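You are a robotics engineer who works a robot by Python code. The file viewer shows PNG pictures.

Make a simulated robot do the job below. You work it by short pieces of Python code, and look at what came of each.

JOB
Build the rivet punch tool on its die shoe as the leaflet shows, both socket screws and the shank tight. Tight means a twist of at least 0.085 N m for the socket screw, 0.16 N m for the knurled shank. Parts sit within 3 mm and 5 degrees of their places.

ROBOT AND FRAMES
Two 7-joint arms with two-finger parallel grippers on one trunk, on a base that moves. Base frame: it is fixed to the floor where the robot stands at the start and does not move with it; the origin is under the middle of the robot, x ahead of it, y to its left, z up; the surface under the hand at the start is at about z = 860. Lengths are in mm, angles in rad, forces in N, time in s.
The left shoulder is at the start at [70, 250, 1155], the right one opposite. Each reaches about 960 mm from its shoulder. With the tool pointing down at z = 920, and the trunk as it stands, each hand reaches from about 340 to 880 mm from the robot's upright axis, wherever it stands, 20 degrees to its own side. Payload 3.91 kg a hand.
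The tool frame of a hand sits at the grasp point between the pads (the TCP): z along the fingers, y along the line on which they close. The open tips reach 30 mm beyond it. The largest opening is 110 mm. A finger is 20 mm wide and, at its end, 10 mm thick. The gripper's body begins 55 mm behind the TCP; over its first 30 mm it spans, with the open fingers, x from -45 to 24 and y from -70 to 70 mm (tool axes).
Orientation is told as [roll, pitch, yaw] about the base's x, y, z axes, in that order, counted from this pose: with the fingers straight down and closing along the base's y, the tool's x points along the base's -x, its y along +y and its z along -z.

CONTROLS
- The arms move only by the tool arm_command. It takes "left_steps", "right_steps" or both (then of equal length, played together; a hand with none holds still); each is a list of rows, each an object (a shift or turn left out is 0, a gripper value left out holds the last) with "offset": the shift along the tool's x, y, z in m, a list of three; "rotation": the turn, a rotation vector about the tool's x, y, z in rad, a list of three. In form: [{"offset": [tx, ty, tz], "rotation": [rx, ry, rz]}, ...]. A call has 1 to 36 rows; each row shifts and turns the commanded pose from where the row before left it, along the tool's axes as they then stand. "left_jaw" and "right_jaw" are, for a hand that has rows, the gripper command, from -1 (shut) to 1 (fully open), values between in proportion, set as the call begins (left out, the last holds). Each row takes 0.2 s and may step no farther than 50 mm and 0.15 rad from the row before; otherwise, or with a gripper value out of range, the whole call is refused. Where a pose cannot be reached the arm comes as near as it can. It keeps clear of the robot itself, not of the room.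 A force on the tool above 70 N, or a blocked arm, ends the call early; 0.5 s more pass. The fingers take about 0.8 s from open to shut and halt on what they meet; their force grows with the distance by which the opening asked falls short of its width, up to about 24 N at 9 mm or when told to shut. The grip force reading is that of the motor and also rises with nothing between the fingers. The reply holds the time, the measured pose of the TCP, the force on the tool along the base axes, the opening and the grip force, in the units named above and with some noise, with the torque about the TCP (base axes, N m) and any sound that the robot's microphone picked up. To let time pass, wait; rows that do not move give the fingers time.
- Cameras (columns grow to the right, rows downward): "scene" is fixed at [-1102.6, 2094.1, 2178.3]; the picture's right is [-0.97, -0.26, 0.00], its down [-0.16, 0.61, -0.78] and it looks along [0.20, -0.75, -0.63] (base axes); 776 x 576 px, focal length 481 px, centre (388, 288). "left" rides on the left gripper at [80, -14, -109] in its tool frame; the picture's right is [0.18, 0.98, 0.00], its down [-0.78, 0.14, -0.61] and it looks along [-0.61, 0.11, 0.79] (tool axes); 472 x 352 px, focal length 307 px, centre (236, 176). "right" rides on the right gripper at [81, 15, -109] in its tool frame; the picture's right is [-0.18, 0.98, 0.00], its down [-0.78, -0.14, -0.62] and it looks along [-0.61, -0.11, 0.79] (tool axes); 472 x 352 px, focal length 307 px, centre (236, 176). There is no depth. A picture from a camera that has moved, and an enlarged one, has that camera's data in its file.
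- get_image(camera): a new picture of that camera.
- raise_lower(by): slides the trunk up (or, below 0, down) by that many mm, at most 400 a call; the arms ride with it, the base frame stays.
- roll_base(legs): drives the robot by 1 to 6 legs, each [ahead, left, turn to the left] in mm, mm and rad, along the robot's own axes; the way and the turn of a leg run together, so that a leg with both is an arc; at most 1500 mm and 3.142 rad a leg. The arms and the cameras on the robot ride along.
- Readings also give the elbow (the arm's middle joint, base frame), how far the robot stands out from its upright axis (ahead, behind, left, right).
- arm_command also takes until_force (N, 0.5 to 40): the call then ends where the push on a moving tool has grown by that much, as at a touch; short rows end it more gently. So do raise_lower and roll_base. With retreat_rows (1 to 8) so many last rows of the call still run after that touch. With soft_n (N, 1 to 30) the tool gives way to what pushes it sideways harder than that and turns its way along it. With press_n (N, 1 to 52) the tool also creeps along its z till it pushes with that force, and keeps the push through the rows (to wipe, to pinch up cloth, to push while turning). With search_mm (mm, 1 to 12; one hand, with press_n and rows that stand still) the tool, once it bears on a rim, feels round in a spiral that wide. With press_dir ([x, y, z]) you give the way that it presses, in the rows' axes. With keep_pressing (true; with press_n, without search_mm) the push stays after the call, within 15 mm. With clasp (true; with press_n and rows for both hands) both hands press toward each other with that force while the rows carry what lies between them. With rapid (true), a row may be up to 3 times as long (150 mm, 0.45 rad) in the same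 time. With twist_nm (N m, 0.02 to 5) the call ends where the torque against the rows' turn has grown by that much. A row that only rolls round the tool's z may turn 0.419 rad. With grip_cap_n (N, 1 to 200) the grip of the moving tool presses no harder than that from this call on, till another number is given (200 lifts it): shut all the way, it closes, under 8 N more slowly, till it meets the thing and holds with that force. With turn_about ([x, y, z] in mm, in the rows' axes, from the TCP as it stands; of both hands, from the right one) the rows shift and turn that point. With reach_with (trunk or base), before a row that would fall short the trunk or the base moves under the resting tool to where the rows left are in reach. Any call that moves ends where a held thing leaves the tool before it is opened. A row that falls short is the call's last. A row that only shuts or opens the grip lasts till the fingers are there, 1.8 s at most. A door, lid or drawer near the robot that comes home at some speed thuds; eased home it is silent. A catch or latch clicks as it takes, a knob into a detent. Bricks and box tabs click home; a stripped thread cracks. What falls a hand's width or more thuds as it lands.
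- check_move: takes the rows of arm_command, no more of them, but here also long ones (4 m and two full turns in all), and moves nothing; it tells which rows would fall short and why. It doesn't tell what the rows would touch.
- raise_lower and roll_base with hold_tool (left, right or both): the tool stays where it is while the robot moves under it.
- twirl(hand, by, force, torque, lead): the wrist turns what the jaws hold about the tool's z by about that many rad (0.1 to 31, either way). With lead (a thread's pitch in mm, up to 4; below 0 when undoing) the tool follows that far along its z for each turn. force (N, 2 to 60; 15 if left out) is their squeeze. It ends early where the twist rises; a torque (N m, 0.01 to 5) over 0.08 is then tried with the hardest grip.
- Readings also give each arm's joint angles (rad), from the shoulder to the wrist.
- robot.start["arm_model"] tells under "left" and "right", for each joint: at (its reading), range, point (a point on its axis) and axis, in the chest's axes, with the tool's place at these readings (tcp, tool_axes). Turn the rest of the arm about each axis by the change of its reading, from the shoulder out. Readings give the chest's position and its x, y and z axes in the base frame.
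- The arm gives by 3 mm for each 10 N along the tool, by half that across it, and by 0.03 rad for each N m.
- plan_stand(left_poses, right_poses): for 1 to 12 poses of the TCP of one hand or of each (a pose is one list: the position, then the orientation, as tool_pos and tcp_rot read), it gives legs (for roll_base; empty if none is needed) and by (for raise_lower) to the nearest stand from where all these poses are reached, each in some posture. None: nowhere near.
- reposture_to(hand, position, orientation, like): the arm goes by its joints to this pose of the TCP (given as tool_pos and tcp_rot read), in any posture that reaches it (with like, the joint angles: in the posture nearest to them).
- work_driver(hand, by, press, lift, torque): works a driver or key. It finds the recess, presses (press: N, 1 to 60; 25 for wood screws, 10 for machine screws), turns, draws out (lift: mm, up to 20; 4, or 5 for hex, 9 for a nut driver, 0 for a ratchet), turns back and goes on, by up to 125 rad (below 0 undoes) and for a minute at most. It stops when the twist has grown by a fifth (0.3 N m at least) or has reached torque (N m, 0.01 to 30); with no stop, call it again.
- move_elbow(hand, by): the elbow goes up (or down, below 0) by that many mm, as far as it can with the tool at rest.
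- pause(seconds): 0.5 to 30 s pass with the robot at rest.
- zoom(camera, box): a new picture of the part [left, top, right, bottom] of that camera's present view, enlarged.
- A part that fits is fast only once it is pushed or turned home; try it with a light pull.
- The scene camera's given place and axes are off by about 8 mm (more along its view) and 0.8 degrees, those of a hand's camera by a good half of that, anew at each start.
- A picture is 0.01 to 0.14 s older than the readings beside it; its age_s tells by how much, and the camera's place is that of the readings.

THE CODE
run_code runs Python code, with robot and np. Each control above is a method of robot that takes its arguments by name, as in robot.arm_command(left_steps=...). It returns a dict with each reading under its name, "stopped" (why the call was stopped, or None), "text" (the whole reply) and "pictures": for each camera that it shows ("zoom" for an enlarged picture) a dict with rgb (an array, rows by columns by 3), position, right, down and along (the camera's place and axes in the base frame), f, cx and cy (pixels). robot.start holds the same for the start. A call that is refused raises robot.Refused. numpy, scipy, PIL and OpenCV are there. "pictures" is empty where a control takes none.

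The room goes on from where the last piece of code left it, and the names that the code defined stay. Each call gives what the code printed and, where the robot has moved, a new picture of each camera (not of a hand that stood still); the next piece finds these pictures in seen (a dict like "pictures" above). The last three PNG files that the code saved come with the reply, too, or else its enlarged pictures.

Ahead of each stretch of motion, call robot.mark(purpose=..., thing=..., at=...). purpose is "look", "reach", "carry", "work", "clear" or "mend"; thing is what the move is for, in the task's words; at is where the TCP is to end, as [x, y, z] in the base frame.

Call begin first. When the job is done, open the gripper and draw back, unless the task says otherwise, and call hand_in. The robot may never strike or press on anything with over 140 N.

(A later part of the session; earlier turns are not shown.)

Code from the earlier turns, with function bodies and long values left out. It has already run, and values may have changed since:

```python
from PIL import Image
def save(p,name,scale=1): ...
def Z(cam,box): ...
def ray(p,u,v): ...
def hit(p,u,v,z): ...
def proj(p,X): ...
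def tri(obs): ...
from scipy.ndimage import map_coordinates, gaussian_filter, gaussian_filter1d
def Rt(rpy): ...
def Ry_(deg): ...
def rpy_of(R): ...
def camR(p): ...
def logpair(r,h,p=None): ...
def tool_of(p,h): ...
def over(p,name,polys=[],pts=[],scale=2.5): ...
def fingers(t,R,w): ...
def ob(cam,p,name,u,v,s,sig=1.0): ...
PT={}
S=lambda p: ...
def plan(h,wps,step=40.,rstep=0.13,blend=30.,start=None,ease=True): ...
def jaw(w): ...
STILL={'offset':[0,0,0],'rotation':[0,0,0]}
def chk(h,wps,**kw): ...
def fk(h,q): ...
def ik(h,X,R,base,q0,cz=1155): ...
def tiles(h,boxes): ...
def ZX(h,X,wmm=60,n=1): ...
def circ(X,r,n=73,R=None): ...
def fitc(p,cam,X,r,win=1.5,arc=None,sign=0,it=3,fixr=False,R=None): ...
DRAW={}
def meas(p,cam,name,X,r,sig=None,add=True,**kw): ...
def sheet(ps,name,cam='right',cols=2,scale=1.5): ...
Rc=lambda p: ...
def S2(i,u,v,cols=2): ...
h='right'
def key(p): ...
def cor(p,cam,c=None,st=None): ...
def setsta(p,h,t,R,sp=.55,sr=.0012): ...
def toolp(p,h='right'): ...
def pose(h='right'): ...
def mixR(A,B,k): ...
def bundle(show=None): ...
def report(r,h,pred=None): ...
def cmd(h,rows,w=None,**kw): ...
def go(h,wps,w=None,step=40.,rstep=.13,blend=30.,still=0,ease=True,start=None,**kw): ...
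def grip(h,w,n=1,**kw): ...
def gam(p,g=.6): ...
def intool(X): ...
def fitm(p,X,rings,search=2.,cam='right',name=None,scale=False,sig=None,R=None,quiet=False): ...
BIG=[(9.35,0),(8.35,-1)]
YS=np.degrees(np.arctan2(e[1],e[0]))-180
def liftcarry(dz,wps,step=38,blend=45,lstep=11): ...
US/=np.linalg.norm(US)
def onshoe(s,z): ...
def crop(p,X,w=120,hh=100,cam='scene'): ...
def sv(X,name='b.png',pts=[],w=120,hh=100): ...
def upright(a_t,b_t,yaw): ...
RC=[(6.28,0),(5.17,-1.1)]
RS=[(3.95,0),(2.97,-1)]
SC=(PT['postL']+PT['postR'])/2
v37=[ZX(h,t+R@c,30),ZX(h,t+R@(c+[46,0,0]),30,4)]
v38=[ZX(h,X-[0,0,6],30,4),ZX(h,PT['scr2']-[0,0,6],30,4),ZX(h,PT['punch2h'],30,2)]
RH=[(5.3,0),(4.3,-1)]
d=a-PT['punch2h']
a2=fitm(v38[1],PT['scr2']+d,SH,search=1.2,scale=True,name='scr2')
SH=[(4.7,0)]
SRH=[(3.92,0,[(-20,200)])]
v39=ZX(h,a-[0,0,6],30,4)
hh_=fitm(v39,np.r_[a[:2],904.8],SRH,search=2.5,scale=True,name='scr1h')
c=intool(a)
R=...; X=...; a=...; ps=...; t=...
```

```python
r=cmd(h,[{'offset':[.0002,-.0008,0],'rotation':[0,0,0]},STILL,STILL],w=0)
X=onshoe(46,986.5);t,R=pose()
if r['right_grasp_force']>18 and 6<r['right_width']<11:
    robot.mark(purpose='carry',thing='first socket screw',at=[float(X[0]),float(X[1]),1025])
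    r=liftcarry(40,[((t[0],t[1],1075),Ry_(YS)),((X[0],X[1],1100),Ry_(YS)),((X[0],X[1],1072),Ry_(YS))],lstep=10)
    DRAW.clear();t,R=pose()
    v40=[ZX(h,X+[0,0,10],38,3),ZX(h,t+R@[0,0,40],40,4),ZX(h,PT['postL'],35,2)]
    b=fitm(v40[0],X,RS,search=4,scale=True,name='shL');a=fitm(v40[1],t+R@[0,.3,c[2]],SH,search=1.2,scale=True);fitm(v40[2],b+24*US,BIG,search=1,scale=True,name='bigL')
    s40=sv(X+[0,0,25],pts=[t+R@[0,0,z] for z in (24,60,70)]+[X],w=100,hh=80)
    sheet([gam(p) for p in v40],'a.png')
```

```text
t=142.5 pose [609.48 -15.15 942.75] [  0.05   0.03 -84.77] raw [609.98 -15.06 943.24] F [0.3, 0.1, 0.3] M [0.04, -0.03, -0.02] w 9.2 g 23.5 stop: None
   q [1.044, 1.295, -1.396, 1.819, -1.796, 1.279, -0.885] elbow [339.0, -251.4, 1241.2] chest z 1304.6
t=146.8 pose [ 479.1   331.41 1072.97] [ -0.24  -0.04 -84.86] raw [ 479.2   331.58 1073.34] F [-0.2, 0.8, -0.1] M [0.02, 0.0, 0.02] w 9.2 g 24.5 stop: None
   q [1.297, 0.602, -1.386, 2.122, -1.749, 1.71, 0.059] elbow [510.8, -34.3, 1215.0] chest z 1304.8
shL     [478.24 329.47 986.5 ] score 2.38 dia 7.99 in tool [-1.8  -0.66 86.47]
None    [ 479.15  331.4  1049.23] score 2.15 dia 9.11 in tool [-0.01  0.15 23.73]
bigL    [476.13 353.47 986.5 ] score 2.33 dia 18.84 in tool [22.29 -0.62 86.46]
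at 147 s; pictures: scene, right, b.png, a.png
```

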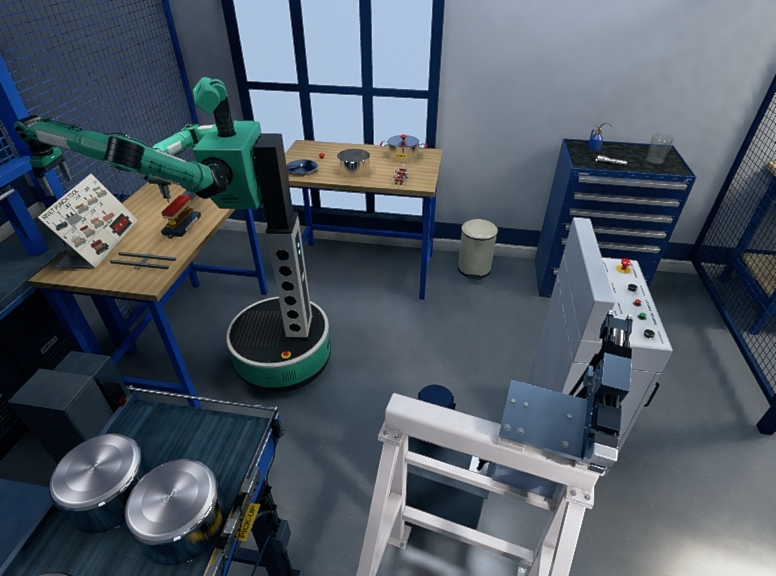

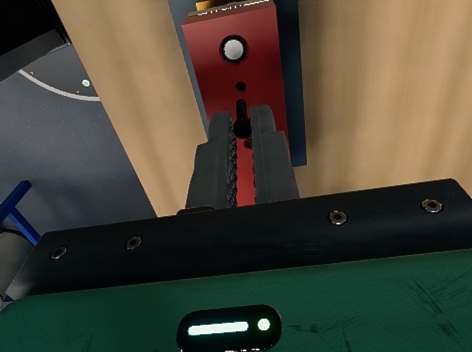

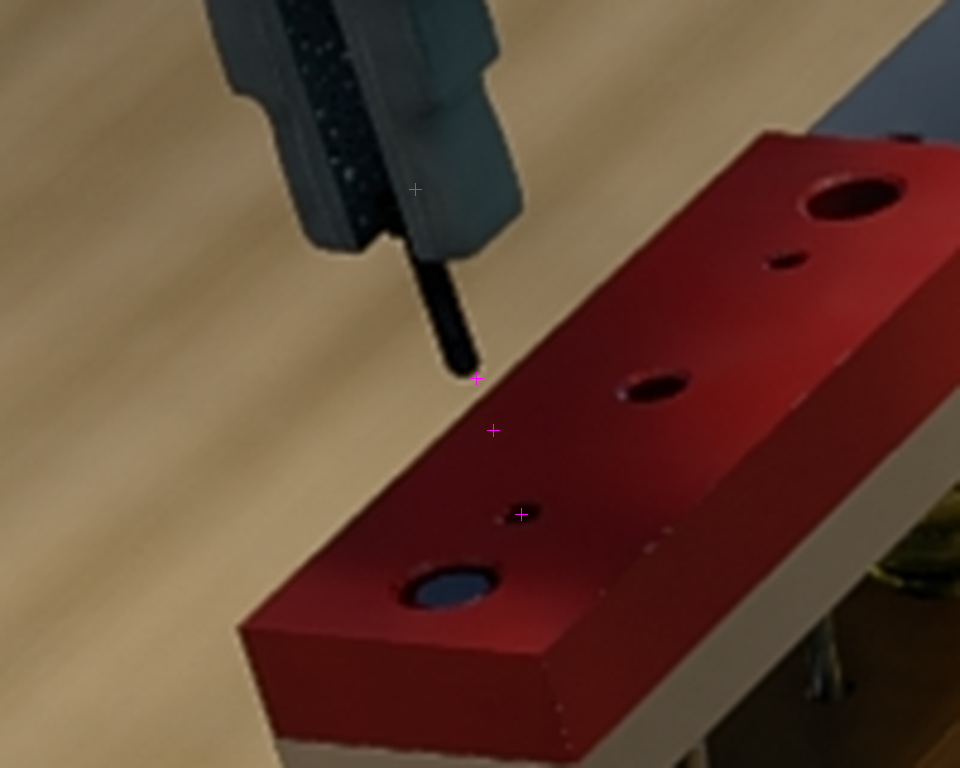

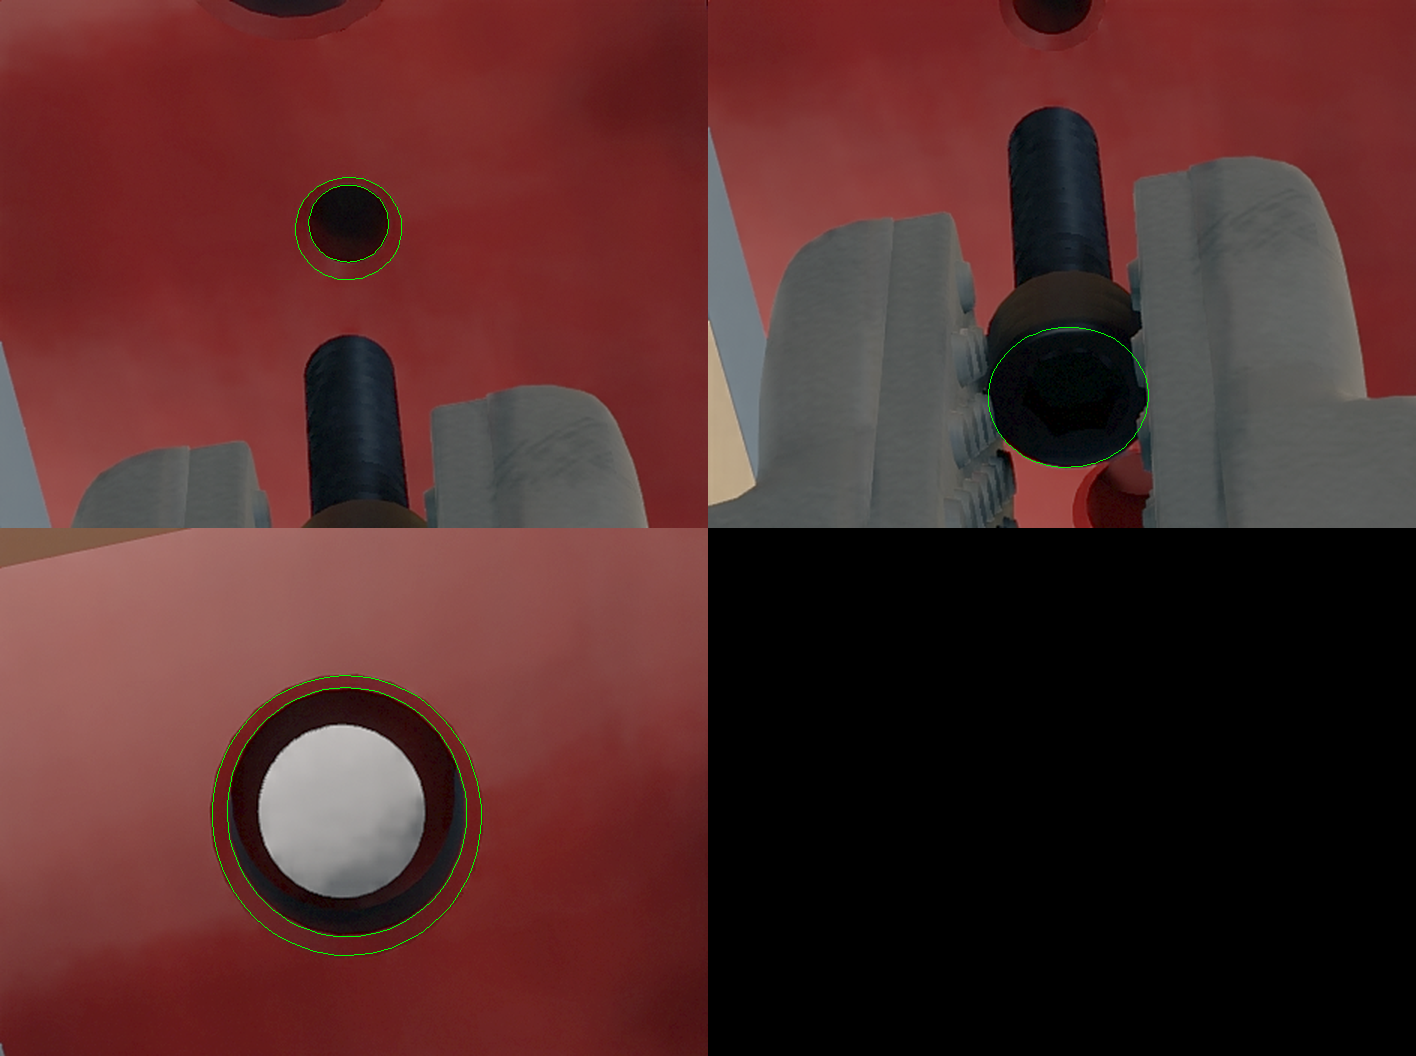

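```python
TIP=[(2.85,0,[(15,170)])]
for z in (56,57,58): tip=fitm(v40[1],t+R@[0,0,z],TIP,search=1.5,scale=True)
fitm(v40[1],t+R@[0,0,29.7],[(4.9,0,[(40,150)])],search=1)
R=Ry_(YS);X=b-R@np.array([0,-.1,0])
r=go(h,[((X[0],X[1],1062),R),((X[0],X[1],1049),R)],step=8,blend=4,still=1)
DRAW.clear();t,R=pose();v41=[ZX(h,t+R@[0,0,45],40,4),ZX(h,PT['postL'],35,2)]
g=fitm(v41[1],onshoe(70,986.5),BIG,search=3,scale=True,name='bigL');b=fitm(v41[0],g-24*US,[(3.98,0,[(-20,200)]),(3,-1,[(20,160)])],search=.7,name='shL');tip=fitm(v41[0],t+R@[0,0,57],TIP,search=1.)
sheet([gam(p) for p in v41],'a.png')
```

```text
None    [ 478.41  331.66 1016.97] score 3.19 dia 5.92 in tool [ 0.34 -0.42 56.  ]
None    [ 478.38  331.2  1015.97] score 3.19 dia 5.95 in tool [-0.11 -0.49 57.  ]
None    [ 478.34  330.74 1014.97] score 3.19 dia 5.99 in tool [-0.57 -0.57 58.  ]
None    [ 479.27  331.44 1043.27] score 2.49 dia 9.80 in tool [ 0.03  0.3  29.7 ]
t=148.1 pose [ 478.37  330.32 1048.68] [  0.1   -0.11 -85.19] raw [ 478.39  330.88 1048.48] F [0.0, 0.4, -0.2] M [-0.01, 0.02, 0.04] w 9.2 g 23.8 stop: None
   q [1.262, 0.607, -1.415, 2.121, -1.806, 1.682, 0.061] elbow [507.6, -38.5, 1209.3] chest z 1304.8
bigL    [476.25 353.75 986.5 ] score 2.21 dia 18.76 in tool [23.64 -0.25 62.14]
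shL     [478.42 329.84 986.5 ] score 2.19 dia 7.96 in tool [-0.36 -0.1  62.19]
None    [478.06 330.31 991.68] score 2.43 dia 5.70 in tool [ 0.12 -0.41 57.  ]
at 148 s; pictures: scene, right, a.png
```

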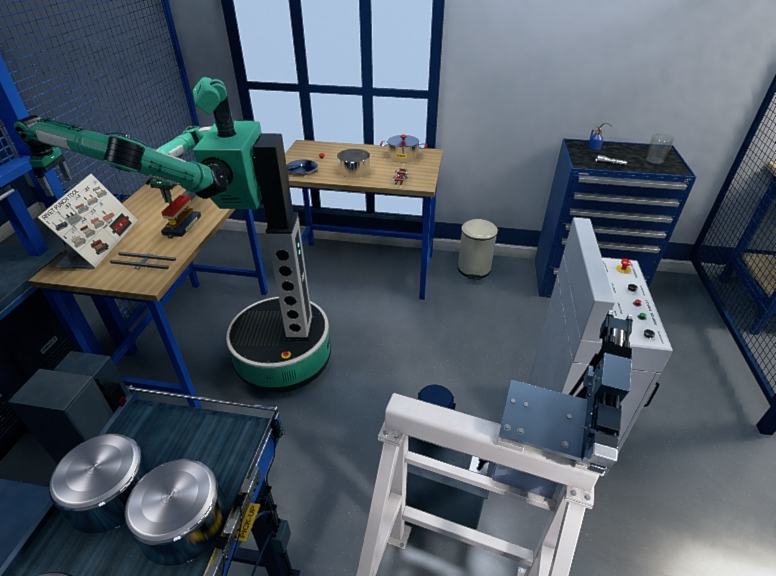

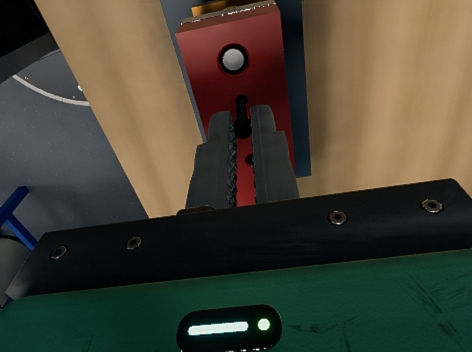

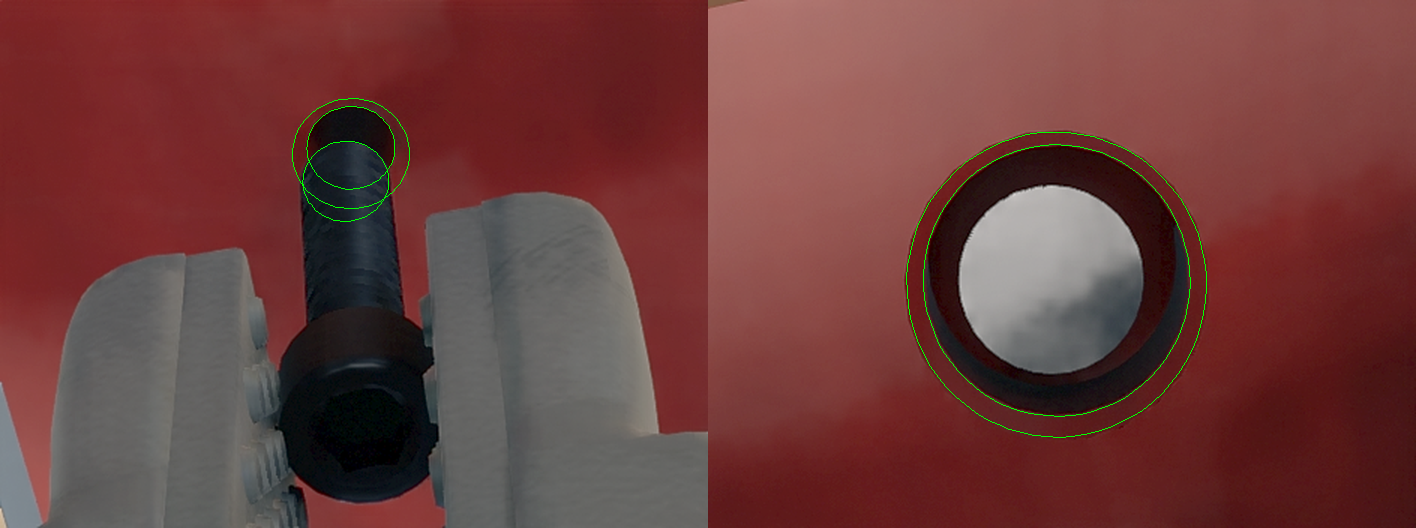

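```python
t,R=pose();X1=b-R@np.array([0,-.4,57]);X2=b-R@np.array([0,.25,35])
r=go(h,[((X1[0],X1[1],1045),R),((X1[0],X1[1],1040),R),((X2[0],X2[1],1028),R),((X2[0],X2[1],1016),R)],step=2.5,blend=1,ease=False,until_force=6)
DRAW.clear();t,R=pose();v42=[ZX(h,t+R@[0,0,30],35,4),ZX(h,PT['postL'],35,2)]
g=fitm(v42[1],onshoe(70,986.5),BIG,search=3,scale=True,name='bigL');a=fitm(v42[0],t+R@[0,.3,23.7],SH,search=1.2,scale=True)
sheet([gam(p) for p in v42],'a.png');s42=sv(onshoe(46,995),w=70,hh=55)
```

```text
t=151.6 pose [ 477.47  330.62 1020.53] [  0.22  -0.01 -85.34] raw [ 477.47  330.62 1020.53] F [-0.2, 0.0, -1.2] M [0.01, 0.0, -0.02] w 9.2 g 24.2 stop: stopped in row 14 (right hand): the force on the tool changed by as much as was asked; the commanded pose now lies on the row's line, as far along as the tool got
   q [1.232, 0.613, -1.461, 2.108, -1.859, 1.635, 0.051] elbow [503.5, -37.7, 1193.1] chest z 1303.6
   > stopped in row 14 (right hand): the force on the tool changed by as much as was asked; the commanded pose now lies on the row's line, as far along as the tool got
bigL    [475.83 354.56 986.5 ] score 2.06 dia 18.82 in tool [24.    0.18 34.02]
None    [477.69 331.29 996.83] score 2.01 dia 9.36 in tool [ 0.65  0.18 23.7 ]
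at 152 s; pictures: scene, right, a.png, b.png
```

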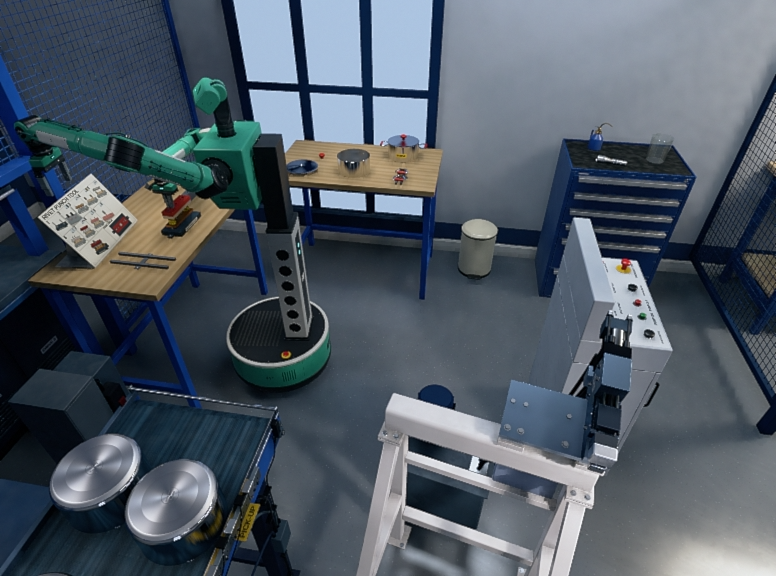

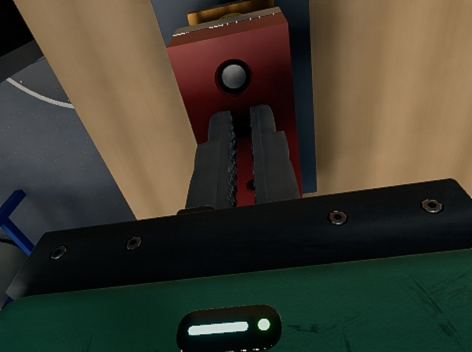

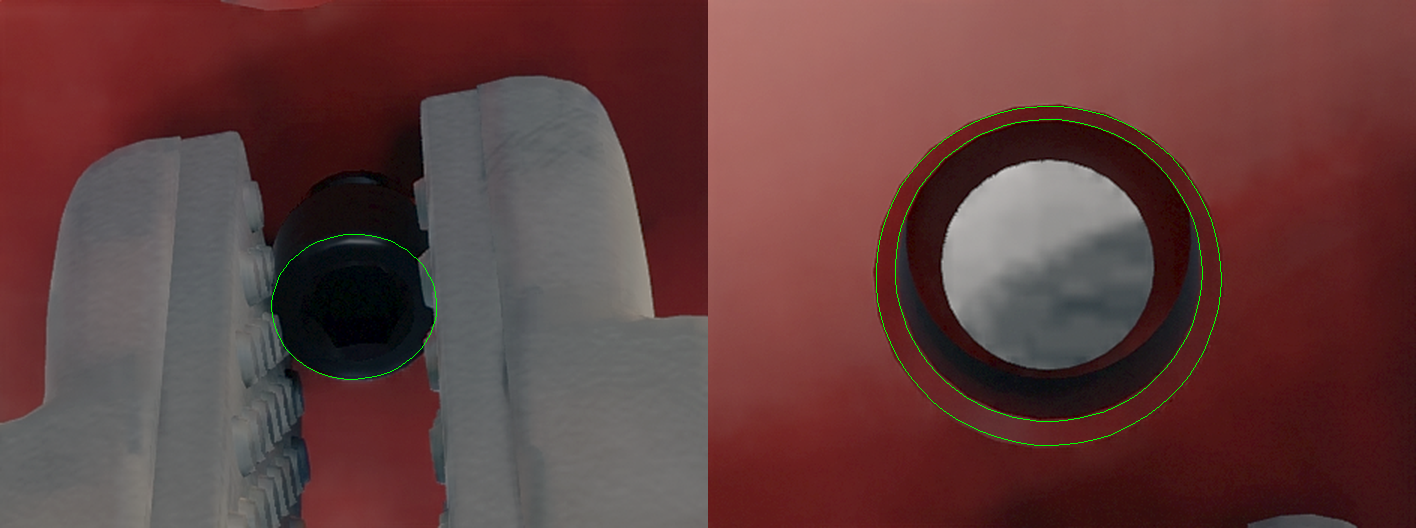

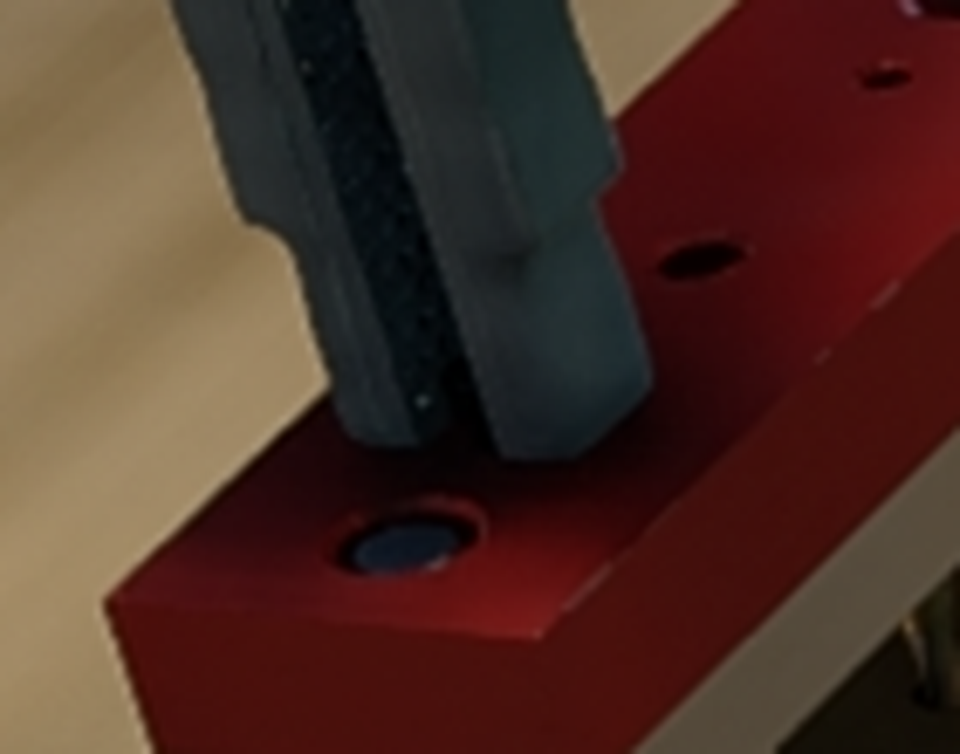

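```python
robot.mark(purpose='work',thing='first socket screw',at=[478,331,1017])
r=report(robot.twirl(hand=h,by=12.6,force=15,torque=0.13,lead=0.85),h)
def screwlook(s,n='a.png'):
    DRAW.clear();t,R=pose();ps=[ZX(h,t+R@[0,0,30],35,5)]
    a=fitm(ps[0],t+R@[0,.3,24],SH,search=2,scale=True)
    for s_,g in ((70,BIG),(-70,BIG),(0,RC)):
        q=intool(onshoe(s_,986.5))
        if 8<q[0]<50 or (abs(q[1])>40 and -30<q[0]<50 and abs(q[1])<80):
            ps.append(ZX(h,onshoe(s_,986.5),35,2));print(s_,end=' ');fitm(ps[-1],onshoe(s_,986.5),g,search=3,scale=True)
    sheet([gam(p) for p in ps],n);return ps
v43=screwlook(46);s43=sv(onshoe(46,995),w=70,hh=55)
```

```text
t=179.0 pose [ 478.89  331.68 1019.45] [  0.19  -0.45 -87.72] raw [ 478.89  331.68 1019.45] F [0.5, 0.2, 0.9] M [-0.01, -0.03, 0.04] w 17.1 g 0.0 stop: None
   q [1.171, 0.6, -1.395, 2.103, -1.888, 1.695, 0.077] elbow [497.7, -37.3, 1175.0] chest z 1303.8
   > fingers rolled: 12.601
   > strokes: 6
None    [479.09 332.28 995.46] score 2.21 dia 9.55 in tool [ 0.79  0.15 23.99]
70 None    [476.83 355.18 986.5 ] score 2.05 dia 18.83 in tool [23.83 -1.23 32.76]
at 179 s; pictures: scene, right, a.png, b.png
```

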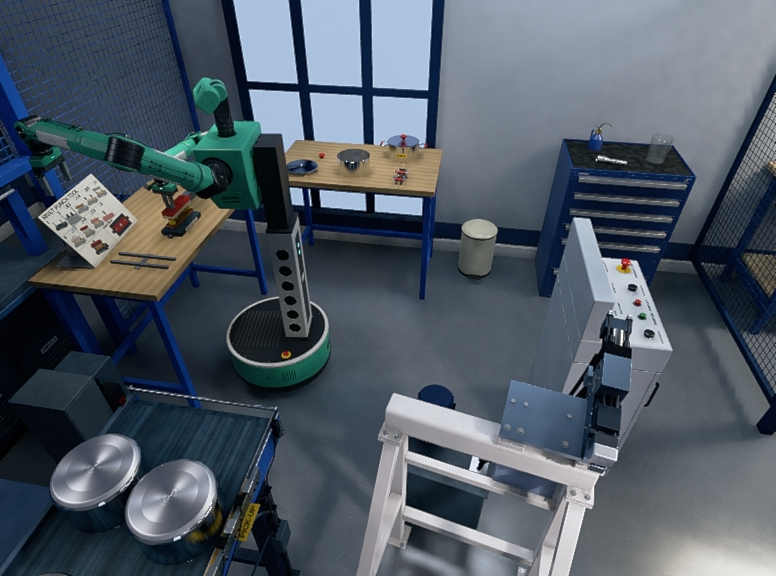

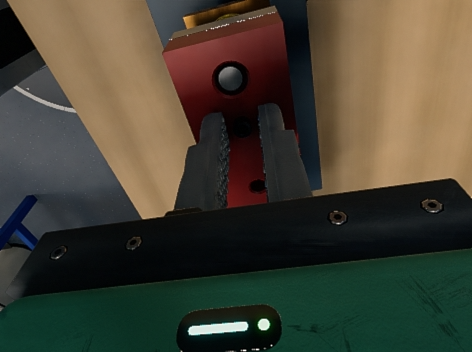

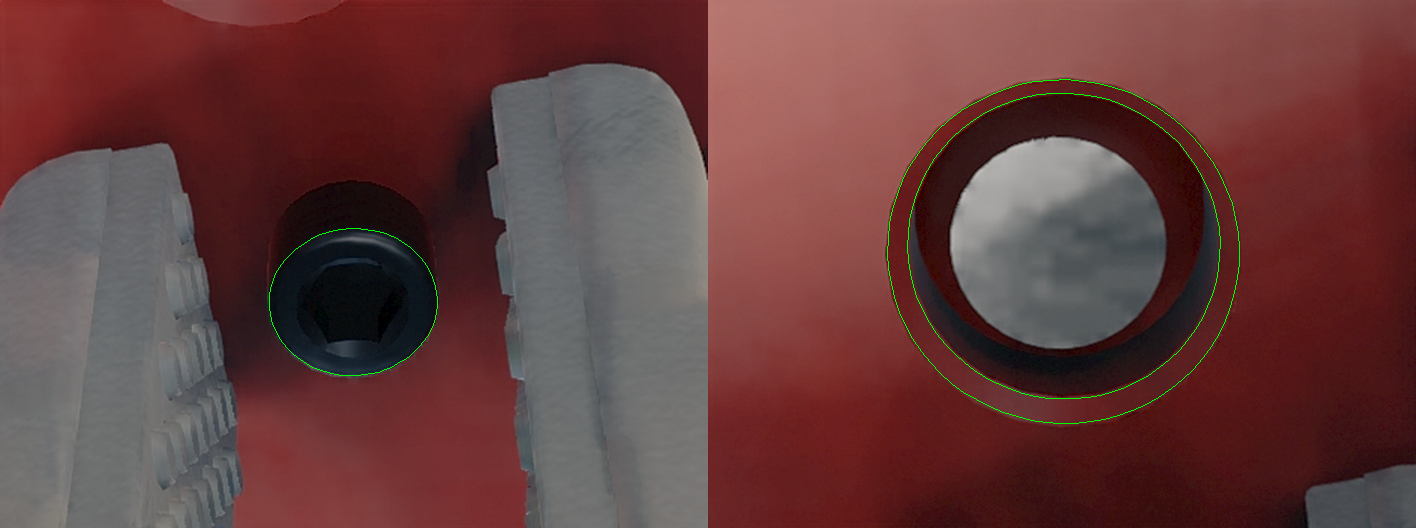

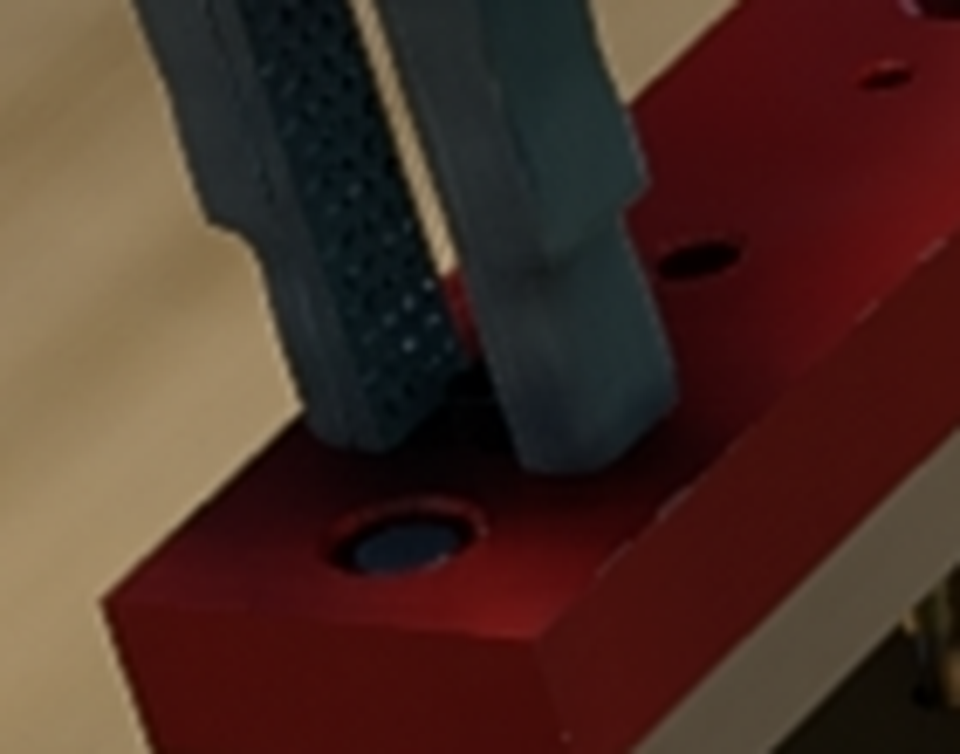

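```python
r=report(robot.twirl(hand=h,by=13,force=15,torque=0.13,lead=1.05),h);print({k:v for k,v in r.items() if not k.startswith(('left','right','text','pictures','chest'))})
v44=screwlook(46);s44=sv(onshoe(46,995),w=70,hh=55)
```

```text
t=208.4 pose [ 477.69  330.19 1018.1 ] [   0.46    0.08 -113.6 ] raw [ 477.69  330.19 1018.1 ] F [0.3, -0.4, -0.4] M [-0.03, 0.0, 0.0] w 17.0 g 0.1 stop: None
   q [1.115, 0.593, -1.335, 2.108, -1.922, 1.735, 0.515] elbow [491.8, -36.1, 1159.5] chest z 1303.8
   > fingers rolled: 13.003
   > strokes: 6
{'stopped': None, 'clock': 208.4, 'trunk travel left (down, up)': [-739.0, 201.0], 'robot x, y, heading': [17.7, 319.2, 0.238], 'stands out': [602.0, 290.0, 626.0, 532.0], 'fingers rolled': 13.003, 'strokes': 6}
None    [478.7  331.37 994.11] score 2.28 dia 9.51 in tool [ 1.45  0.26 24.  ]
70 None    [475.21 354.09 986.5 ] score 2.10 dia 18.74 in tool [ 20.87 -12.09  31.54]
at 208 s; pictures: scene, right, a.png, b.png
```

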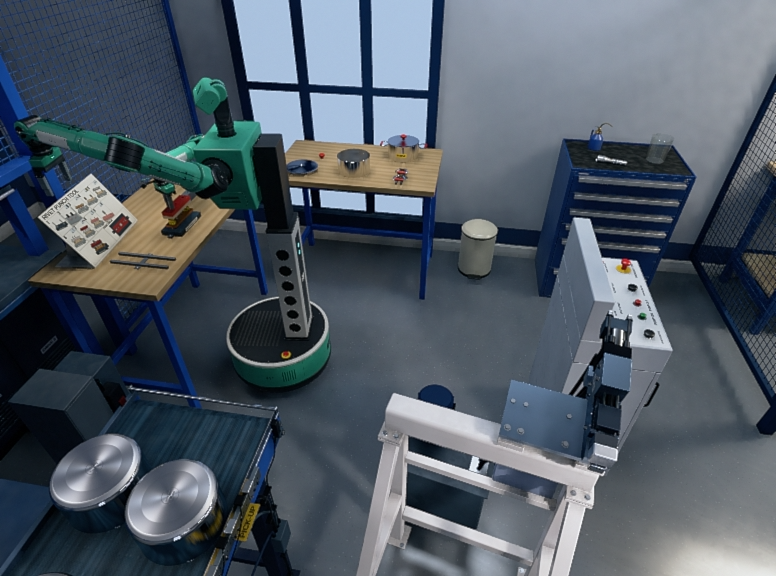

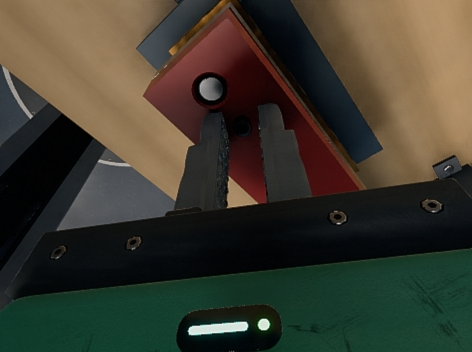

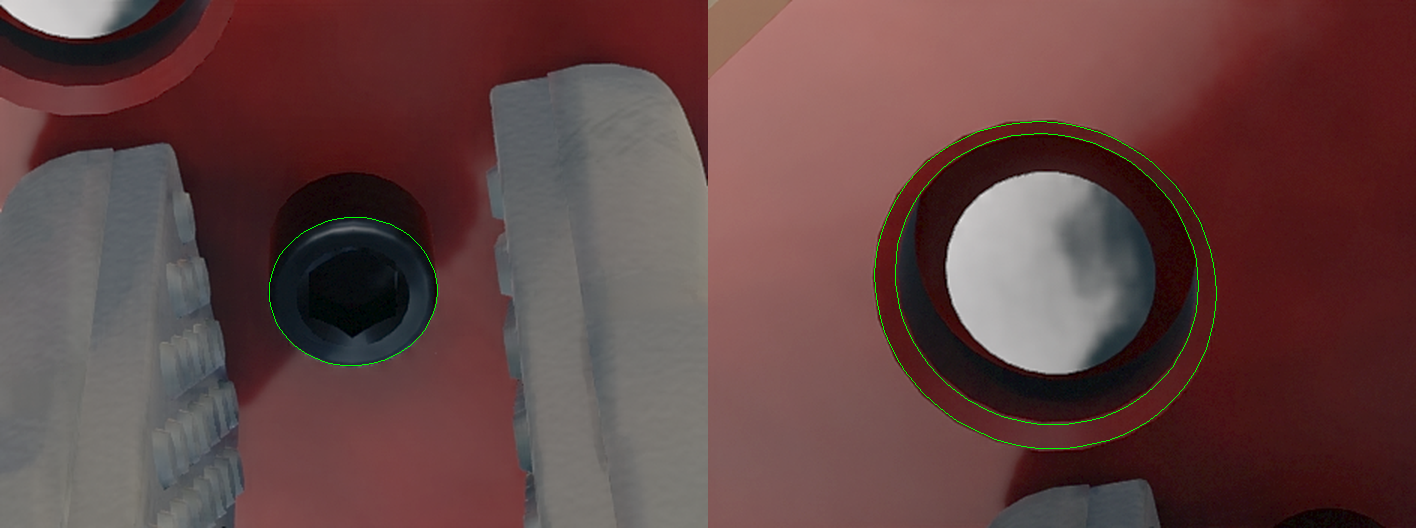

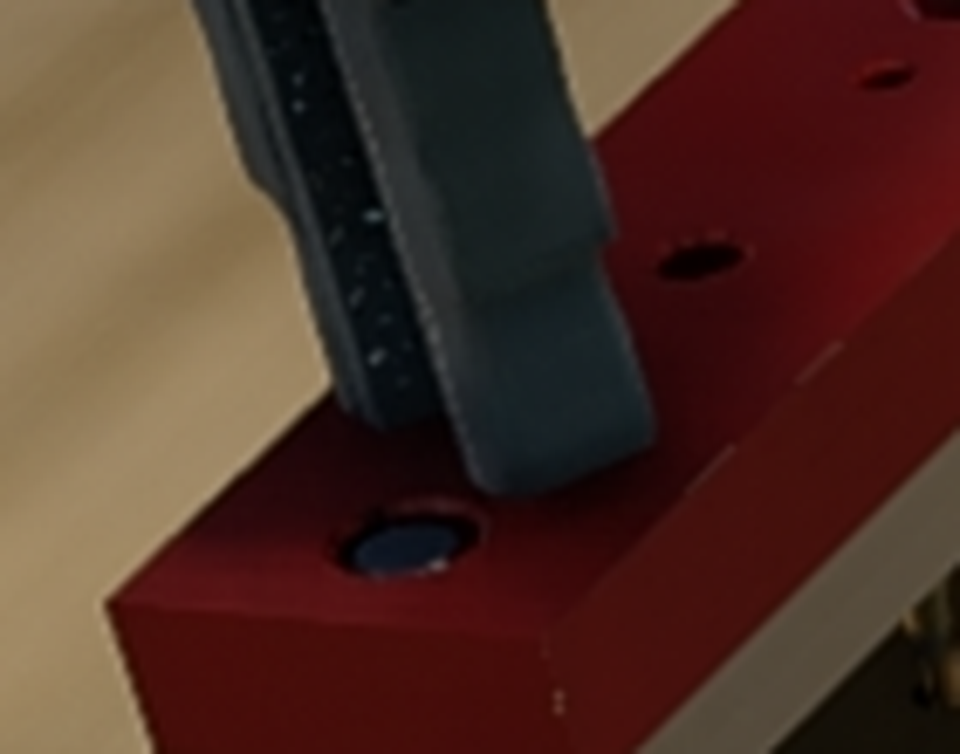

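```python
r=report(robot.twirl(hand=h,by=4.2,force=24,torque=0.13,lead=1.0),h);print({k:v for k,v in r.items() if not k.startswith(('left','right','text','pictures','chest'))})
v45=screwlook(46);s45=sv(onshoe(46,995),w=70,hh=55)
```

```text
t=222.7 pose [ 479.13  330.57 1020.85] [  0.12  -0.11 -83.71] raw [ 479.13  330.57 1020.85] F [-1.1, -0.3, -0.2] M [-0.01, 0.01, -0.05] w 16.4 g 0.0 stop: it turns too hard, or the strokes slip, at about 0.11 N m
   q [1.162, 0.602, -1.381, 2.105, -1.888, 1.696, 0.002] elbow [499.0, -39.1, 1171.7] chest z 1303.8
   > fingers rolled: 2.496
   > strokes: 4
   > stopped: it turns too hard, or the strokes slip, at about 0.11 N m
{'stopped': 'it turns too hard, or the strokes slip, at about 0.11 N m', 'clock': 222.7, 'trunk travel left (down, up)': [-739.0, 201.0], 'robot x, y, heading': [17.7, 319.2, 0.238], 'stands out': [602.0, 290.0, 626.0, 533.0], 'fingers rolled': 2.496, 'strokes': 4}
None    [479.42 332.76 996.85] score 2.13 dia 9.31 in tool [ 2.2   0.48 24.  ]
70 None    [476.55 354.04 986.5 ] score 2.02 dia 18.83 in tool [23.68 -0.07 34.3 ]
at 223 s; pictures: scene, right, a.png, b.png
```

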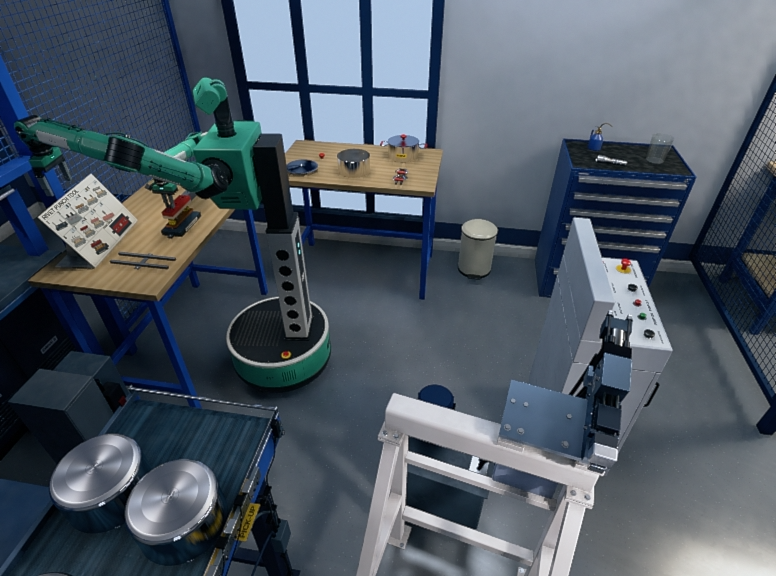

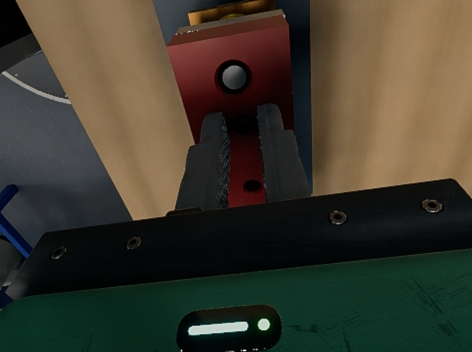

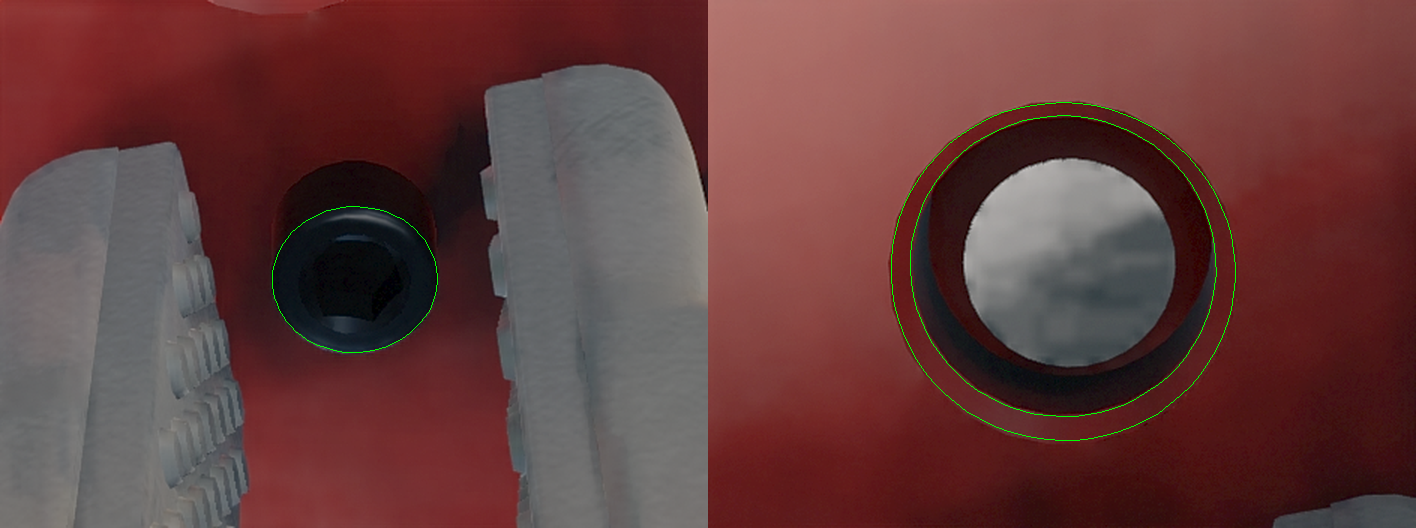

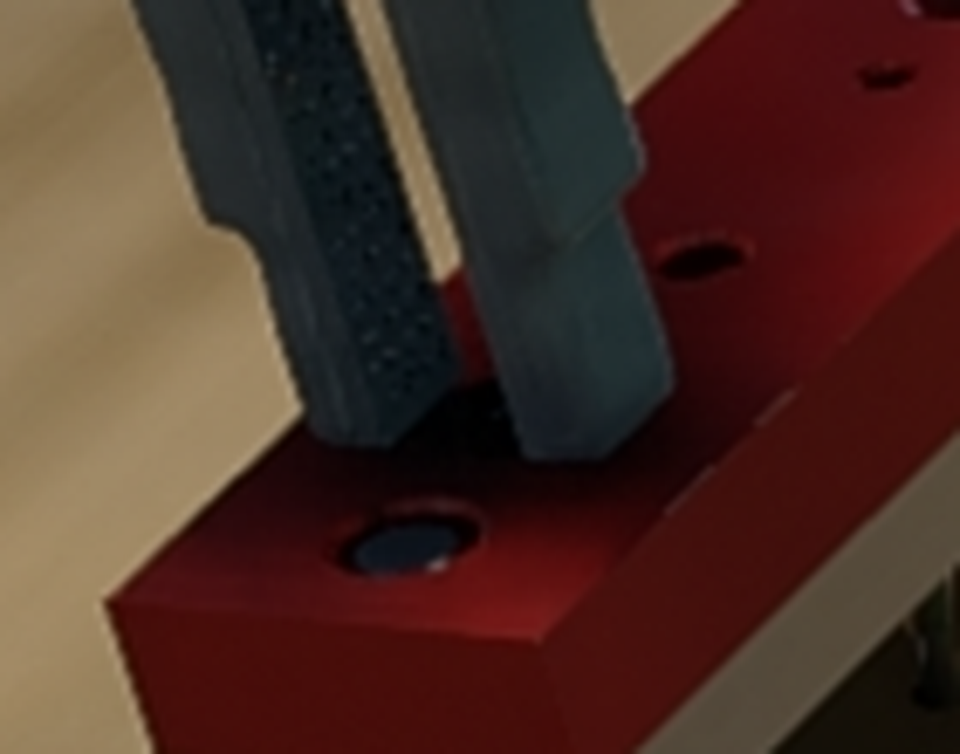

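```python
def topview(p,X,half=6.,n=360):
    g=np.linspace(-half,half,n);W=np.array(X)+np.stack(list(np.meshgrid(g,-g))+[np.zeros((n,n))],-1);q=proj(Rc(p),W)
    im=np.stack([map_coordinates(p['rgb'][...,c].astype(float),[q[...,1]-.5,q[...,0]-.5],order=1) for c in range(3)],-1)
    return (255*np.clip(im/np.percentile(im,97),0,1)**.6).astype('uint8')
v45b=ZX(h,pose()[0]-[0,0,28],25,12)
ims=[]
for p,z in ((v42[0],24.8),(v43[0],25.6),(v44[0],26),(v45b,28.3)):
    t,R=toolp(p);X=fitm(p,t+R@[0,.3,z],SH,search=1.5,scale=True);ims.append(topview(p,X))
Image.fromarray(np.concatenate(ims,1)).save('a.png')
def headheight(s):
    t,R=pose();DRAW.clear();ps=[ZX(h,onshoe(np.sign(s)*70,986.5),35,3),ZX(h,onshoe(0,986.5),30,3),ZX(h,onshoe(s,990),25,8)]
    g=fitm(ps[0],onshoe(np.sign(s)*70,986.5),BIG,search=3,scale=True);c0=fitm(ps[1],g-np.sign(s)*70*US,RC,search=1.5,scale=True)
    ax=c0+(g-c0)*46/70;X=fitm(ps[2],ax+[0,0,6],SH,search=1.5,scale=True);d=X-Rc(ps[2])['position'];d/=-d[2]
    k=((ax-X)[:2]@d[:2])/(d[:2]@d[:2]);print('span',np.linalg.norm(g-c0),'head top over plate',6-k,'miss',(X+k*d-ax)[:2]);return ps
ps=headheight(46);sheet([gam(p) for p in ps],'b.png',scale=1)
```

```text
None    [477.65 330.66 995.73] score 2.01 dia 9.44 in tool [ 0.03  0.08 24.8 ]
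None    [478.99 331.36 993.86] score 2.21 dia 9.66 in tool [-0.12  0.01 25.6 ]
None    [478.11 330.42 992.11] score 2.28 dia 9.65 in tool [ 0.34  0.09 26.  ]
None    [479.33 330.37 992.55] score 2.10 dia 9.61 in tool [-0.16  0.11 28.3 ]
None    [476.54 354.03 986.5 ] score 2.02 dia 18.83 in tool [23.68 -0.07 34.3 ]
None    [482.89 284.2  986.5 ] score 2.24 dia 12.54 in tool [-46.43  -1.42  34.44]
None    [479.32 330.34 992.5 ] score 2.12 dia 9.62 in tool [-0.2   0.1  28.35]
span 70.12300340578332 head top over plate 5.519068002207968 miss [ 0.59 -0.02]
at 223 s; pictures: a.png, b.png
```

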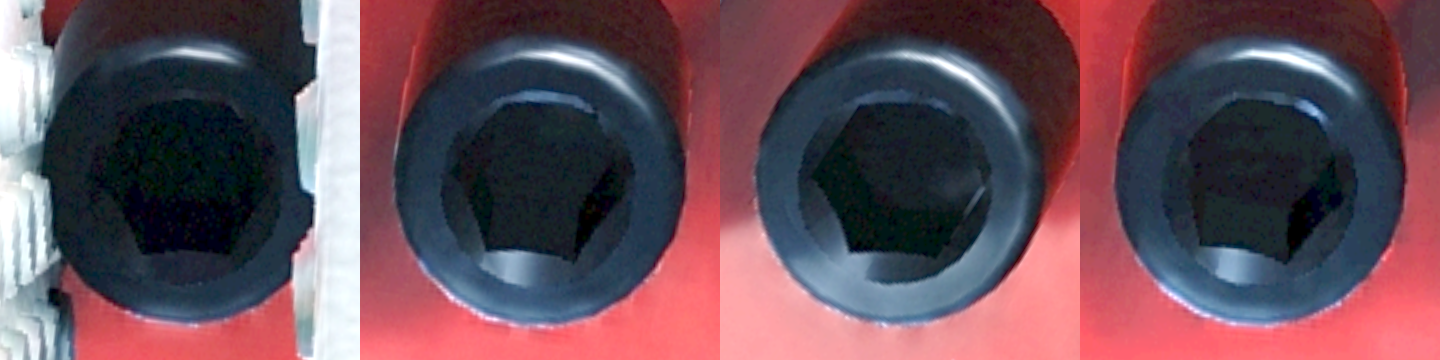

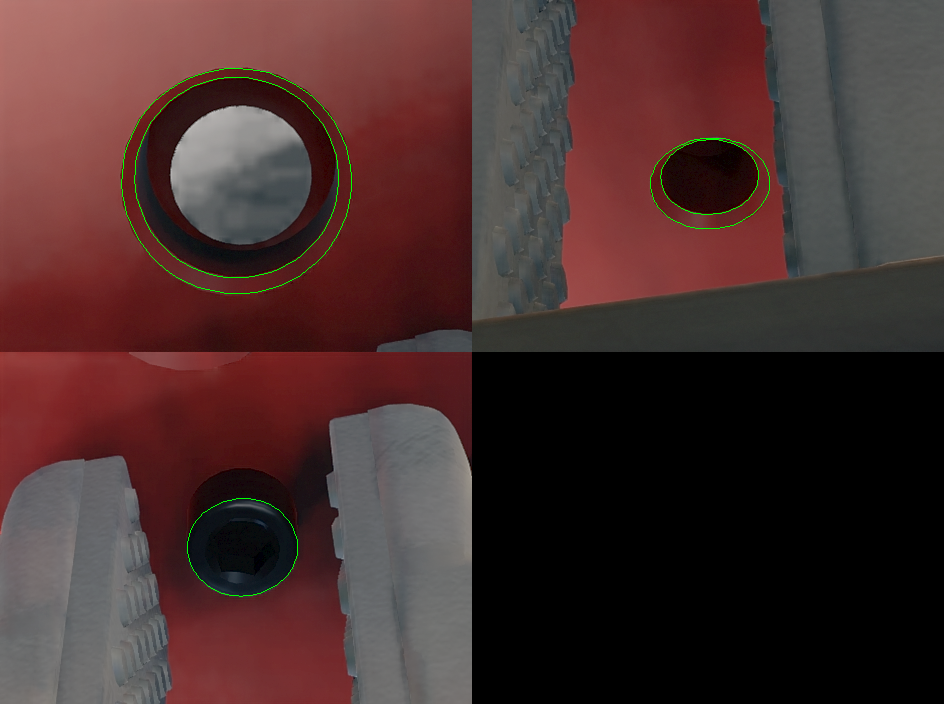

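```python
r=cmd(h,[{'offset':[-.0002,-.0001,.0028],'rotation':[0,0,0]}])
q=ZX(h,onshoe(70,986.5),35,2);fitm(q,onshoe(70,986.5),BIG,search=3,scale=True);t,R=pose();q=ZX(h,onshoe(46,990),25,4);fitm(q,t+R@[0,.2,25.5],SH,search=1.5,scale=True)
r=grip(h,0,n=2,grip_cap_n=200)
r=cmd(h,[{'offset':[0,0,0],'rotation':[0,0,.05]}]*10,twist_nm=0.14)
q=ZX(h,onshoe(46,990),25,10);t,R=pose();X=fitm(q,t+R@[0,.2,25.5],SH,search=1.5,scale=True)
Image.fromarray(np.concatenate([ims[-1],topview(q,X)],1)).save('a.png')
```

```text
t=223.9 pose [ 478.83  330.95 1017.97] [  0.05  -0.05 -83.7 ] raw [ 478.64  331.43 1017.91] F [-0.9, 1.8, 2.9] M [0.05, 0.05, -0.04] w 16.5 g 0.2 stop: None
   q [1.157, 0.602, -1.384, 2.103, -1.894, 1.691, 0.0] elbow [499.2, -40.9, 1172.8] chest z 1303.8
None    [476.32 353.7  986.5 ] score 2.02 dia 18.84 in tool [22.91 -0.02 31.45]
None    [479.12 330.05 992.47] score 2.10 dia 9.60 in tool [-0.9   0.17 25.5 ]
t=224.6 pose [ 478.62  331.07 1018.01] [  0.06  -0.04 -83.69] raw [ 478.36  331.22 1018.06] F [1.1, 1.1, 2.8] M [0.04, -0.01, 0.04] w 8.8 g 24.1 stop: None
   q [1.157, 0.602, -1.384, 2.105, -1.895, 1.693, 0.002] elbow [499.2, -40.9, 1172.8] chest z 1303.8
t=227.3 pose [ 478.38  330.03 1017.07] [  0.2   -0.06 -99.26] raw [ 478.38  330.03 1017.07] F [-0.8, 0.5, -1.1] M [0.01, 0.04, -0.08] w 8.9 g 24.0 stop: stopped in row 8 (right hand): the torque grew by the amount asked; the commanded pose is now the measured one
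   q [1.133, 0.6, -1.356, 2.107, -1.909, 1.716, 0.267] elbow [494.0, -37.4, 1163.9] chest z 1303.7
   > stopped in row 8 (right hand): the torque grew by the amount asked; the commanded pose is now the measured one
None    [478.65 330.29 991.57] score 2.03 dia 9.28 in tool [ 0.33  0.13 25.5 ]
at 227 s; pictures: scene, right, a.png
```

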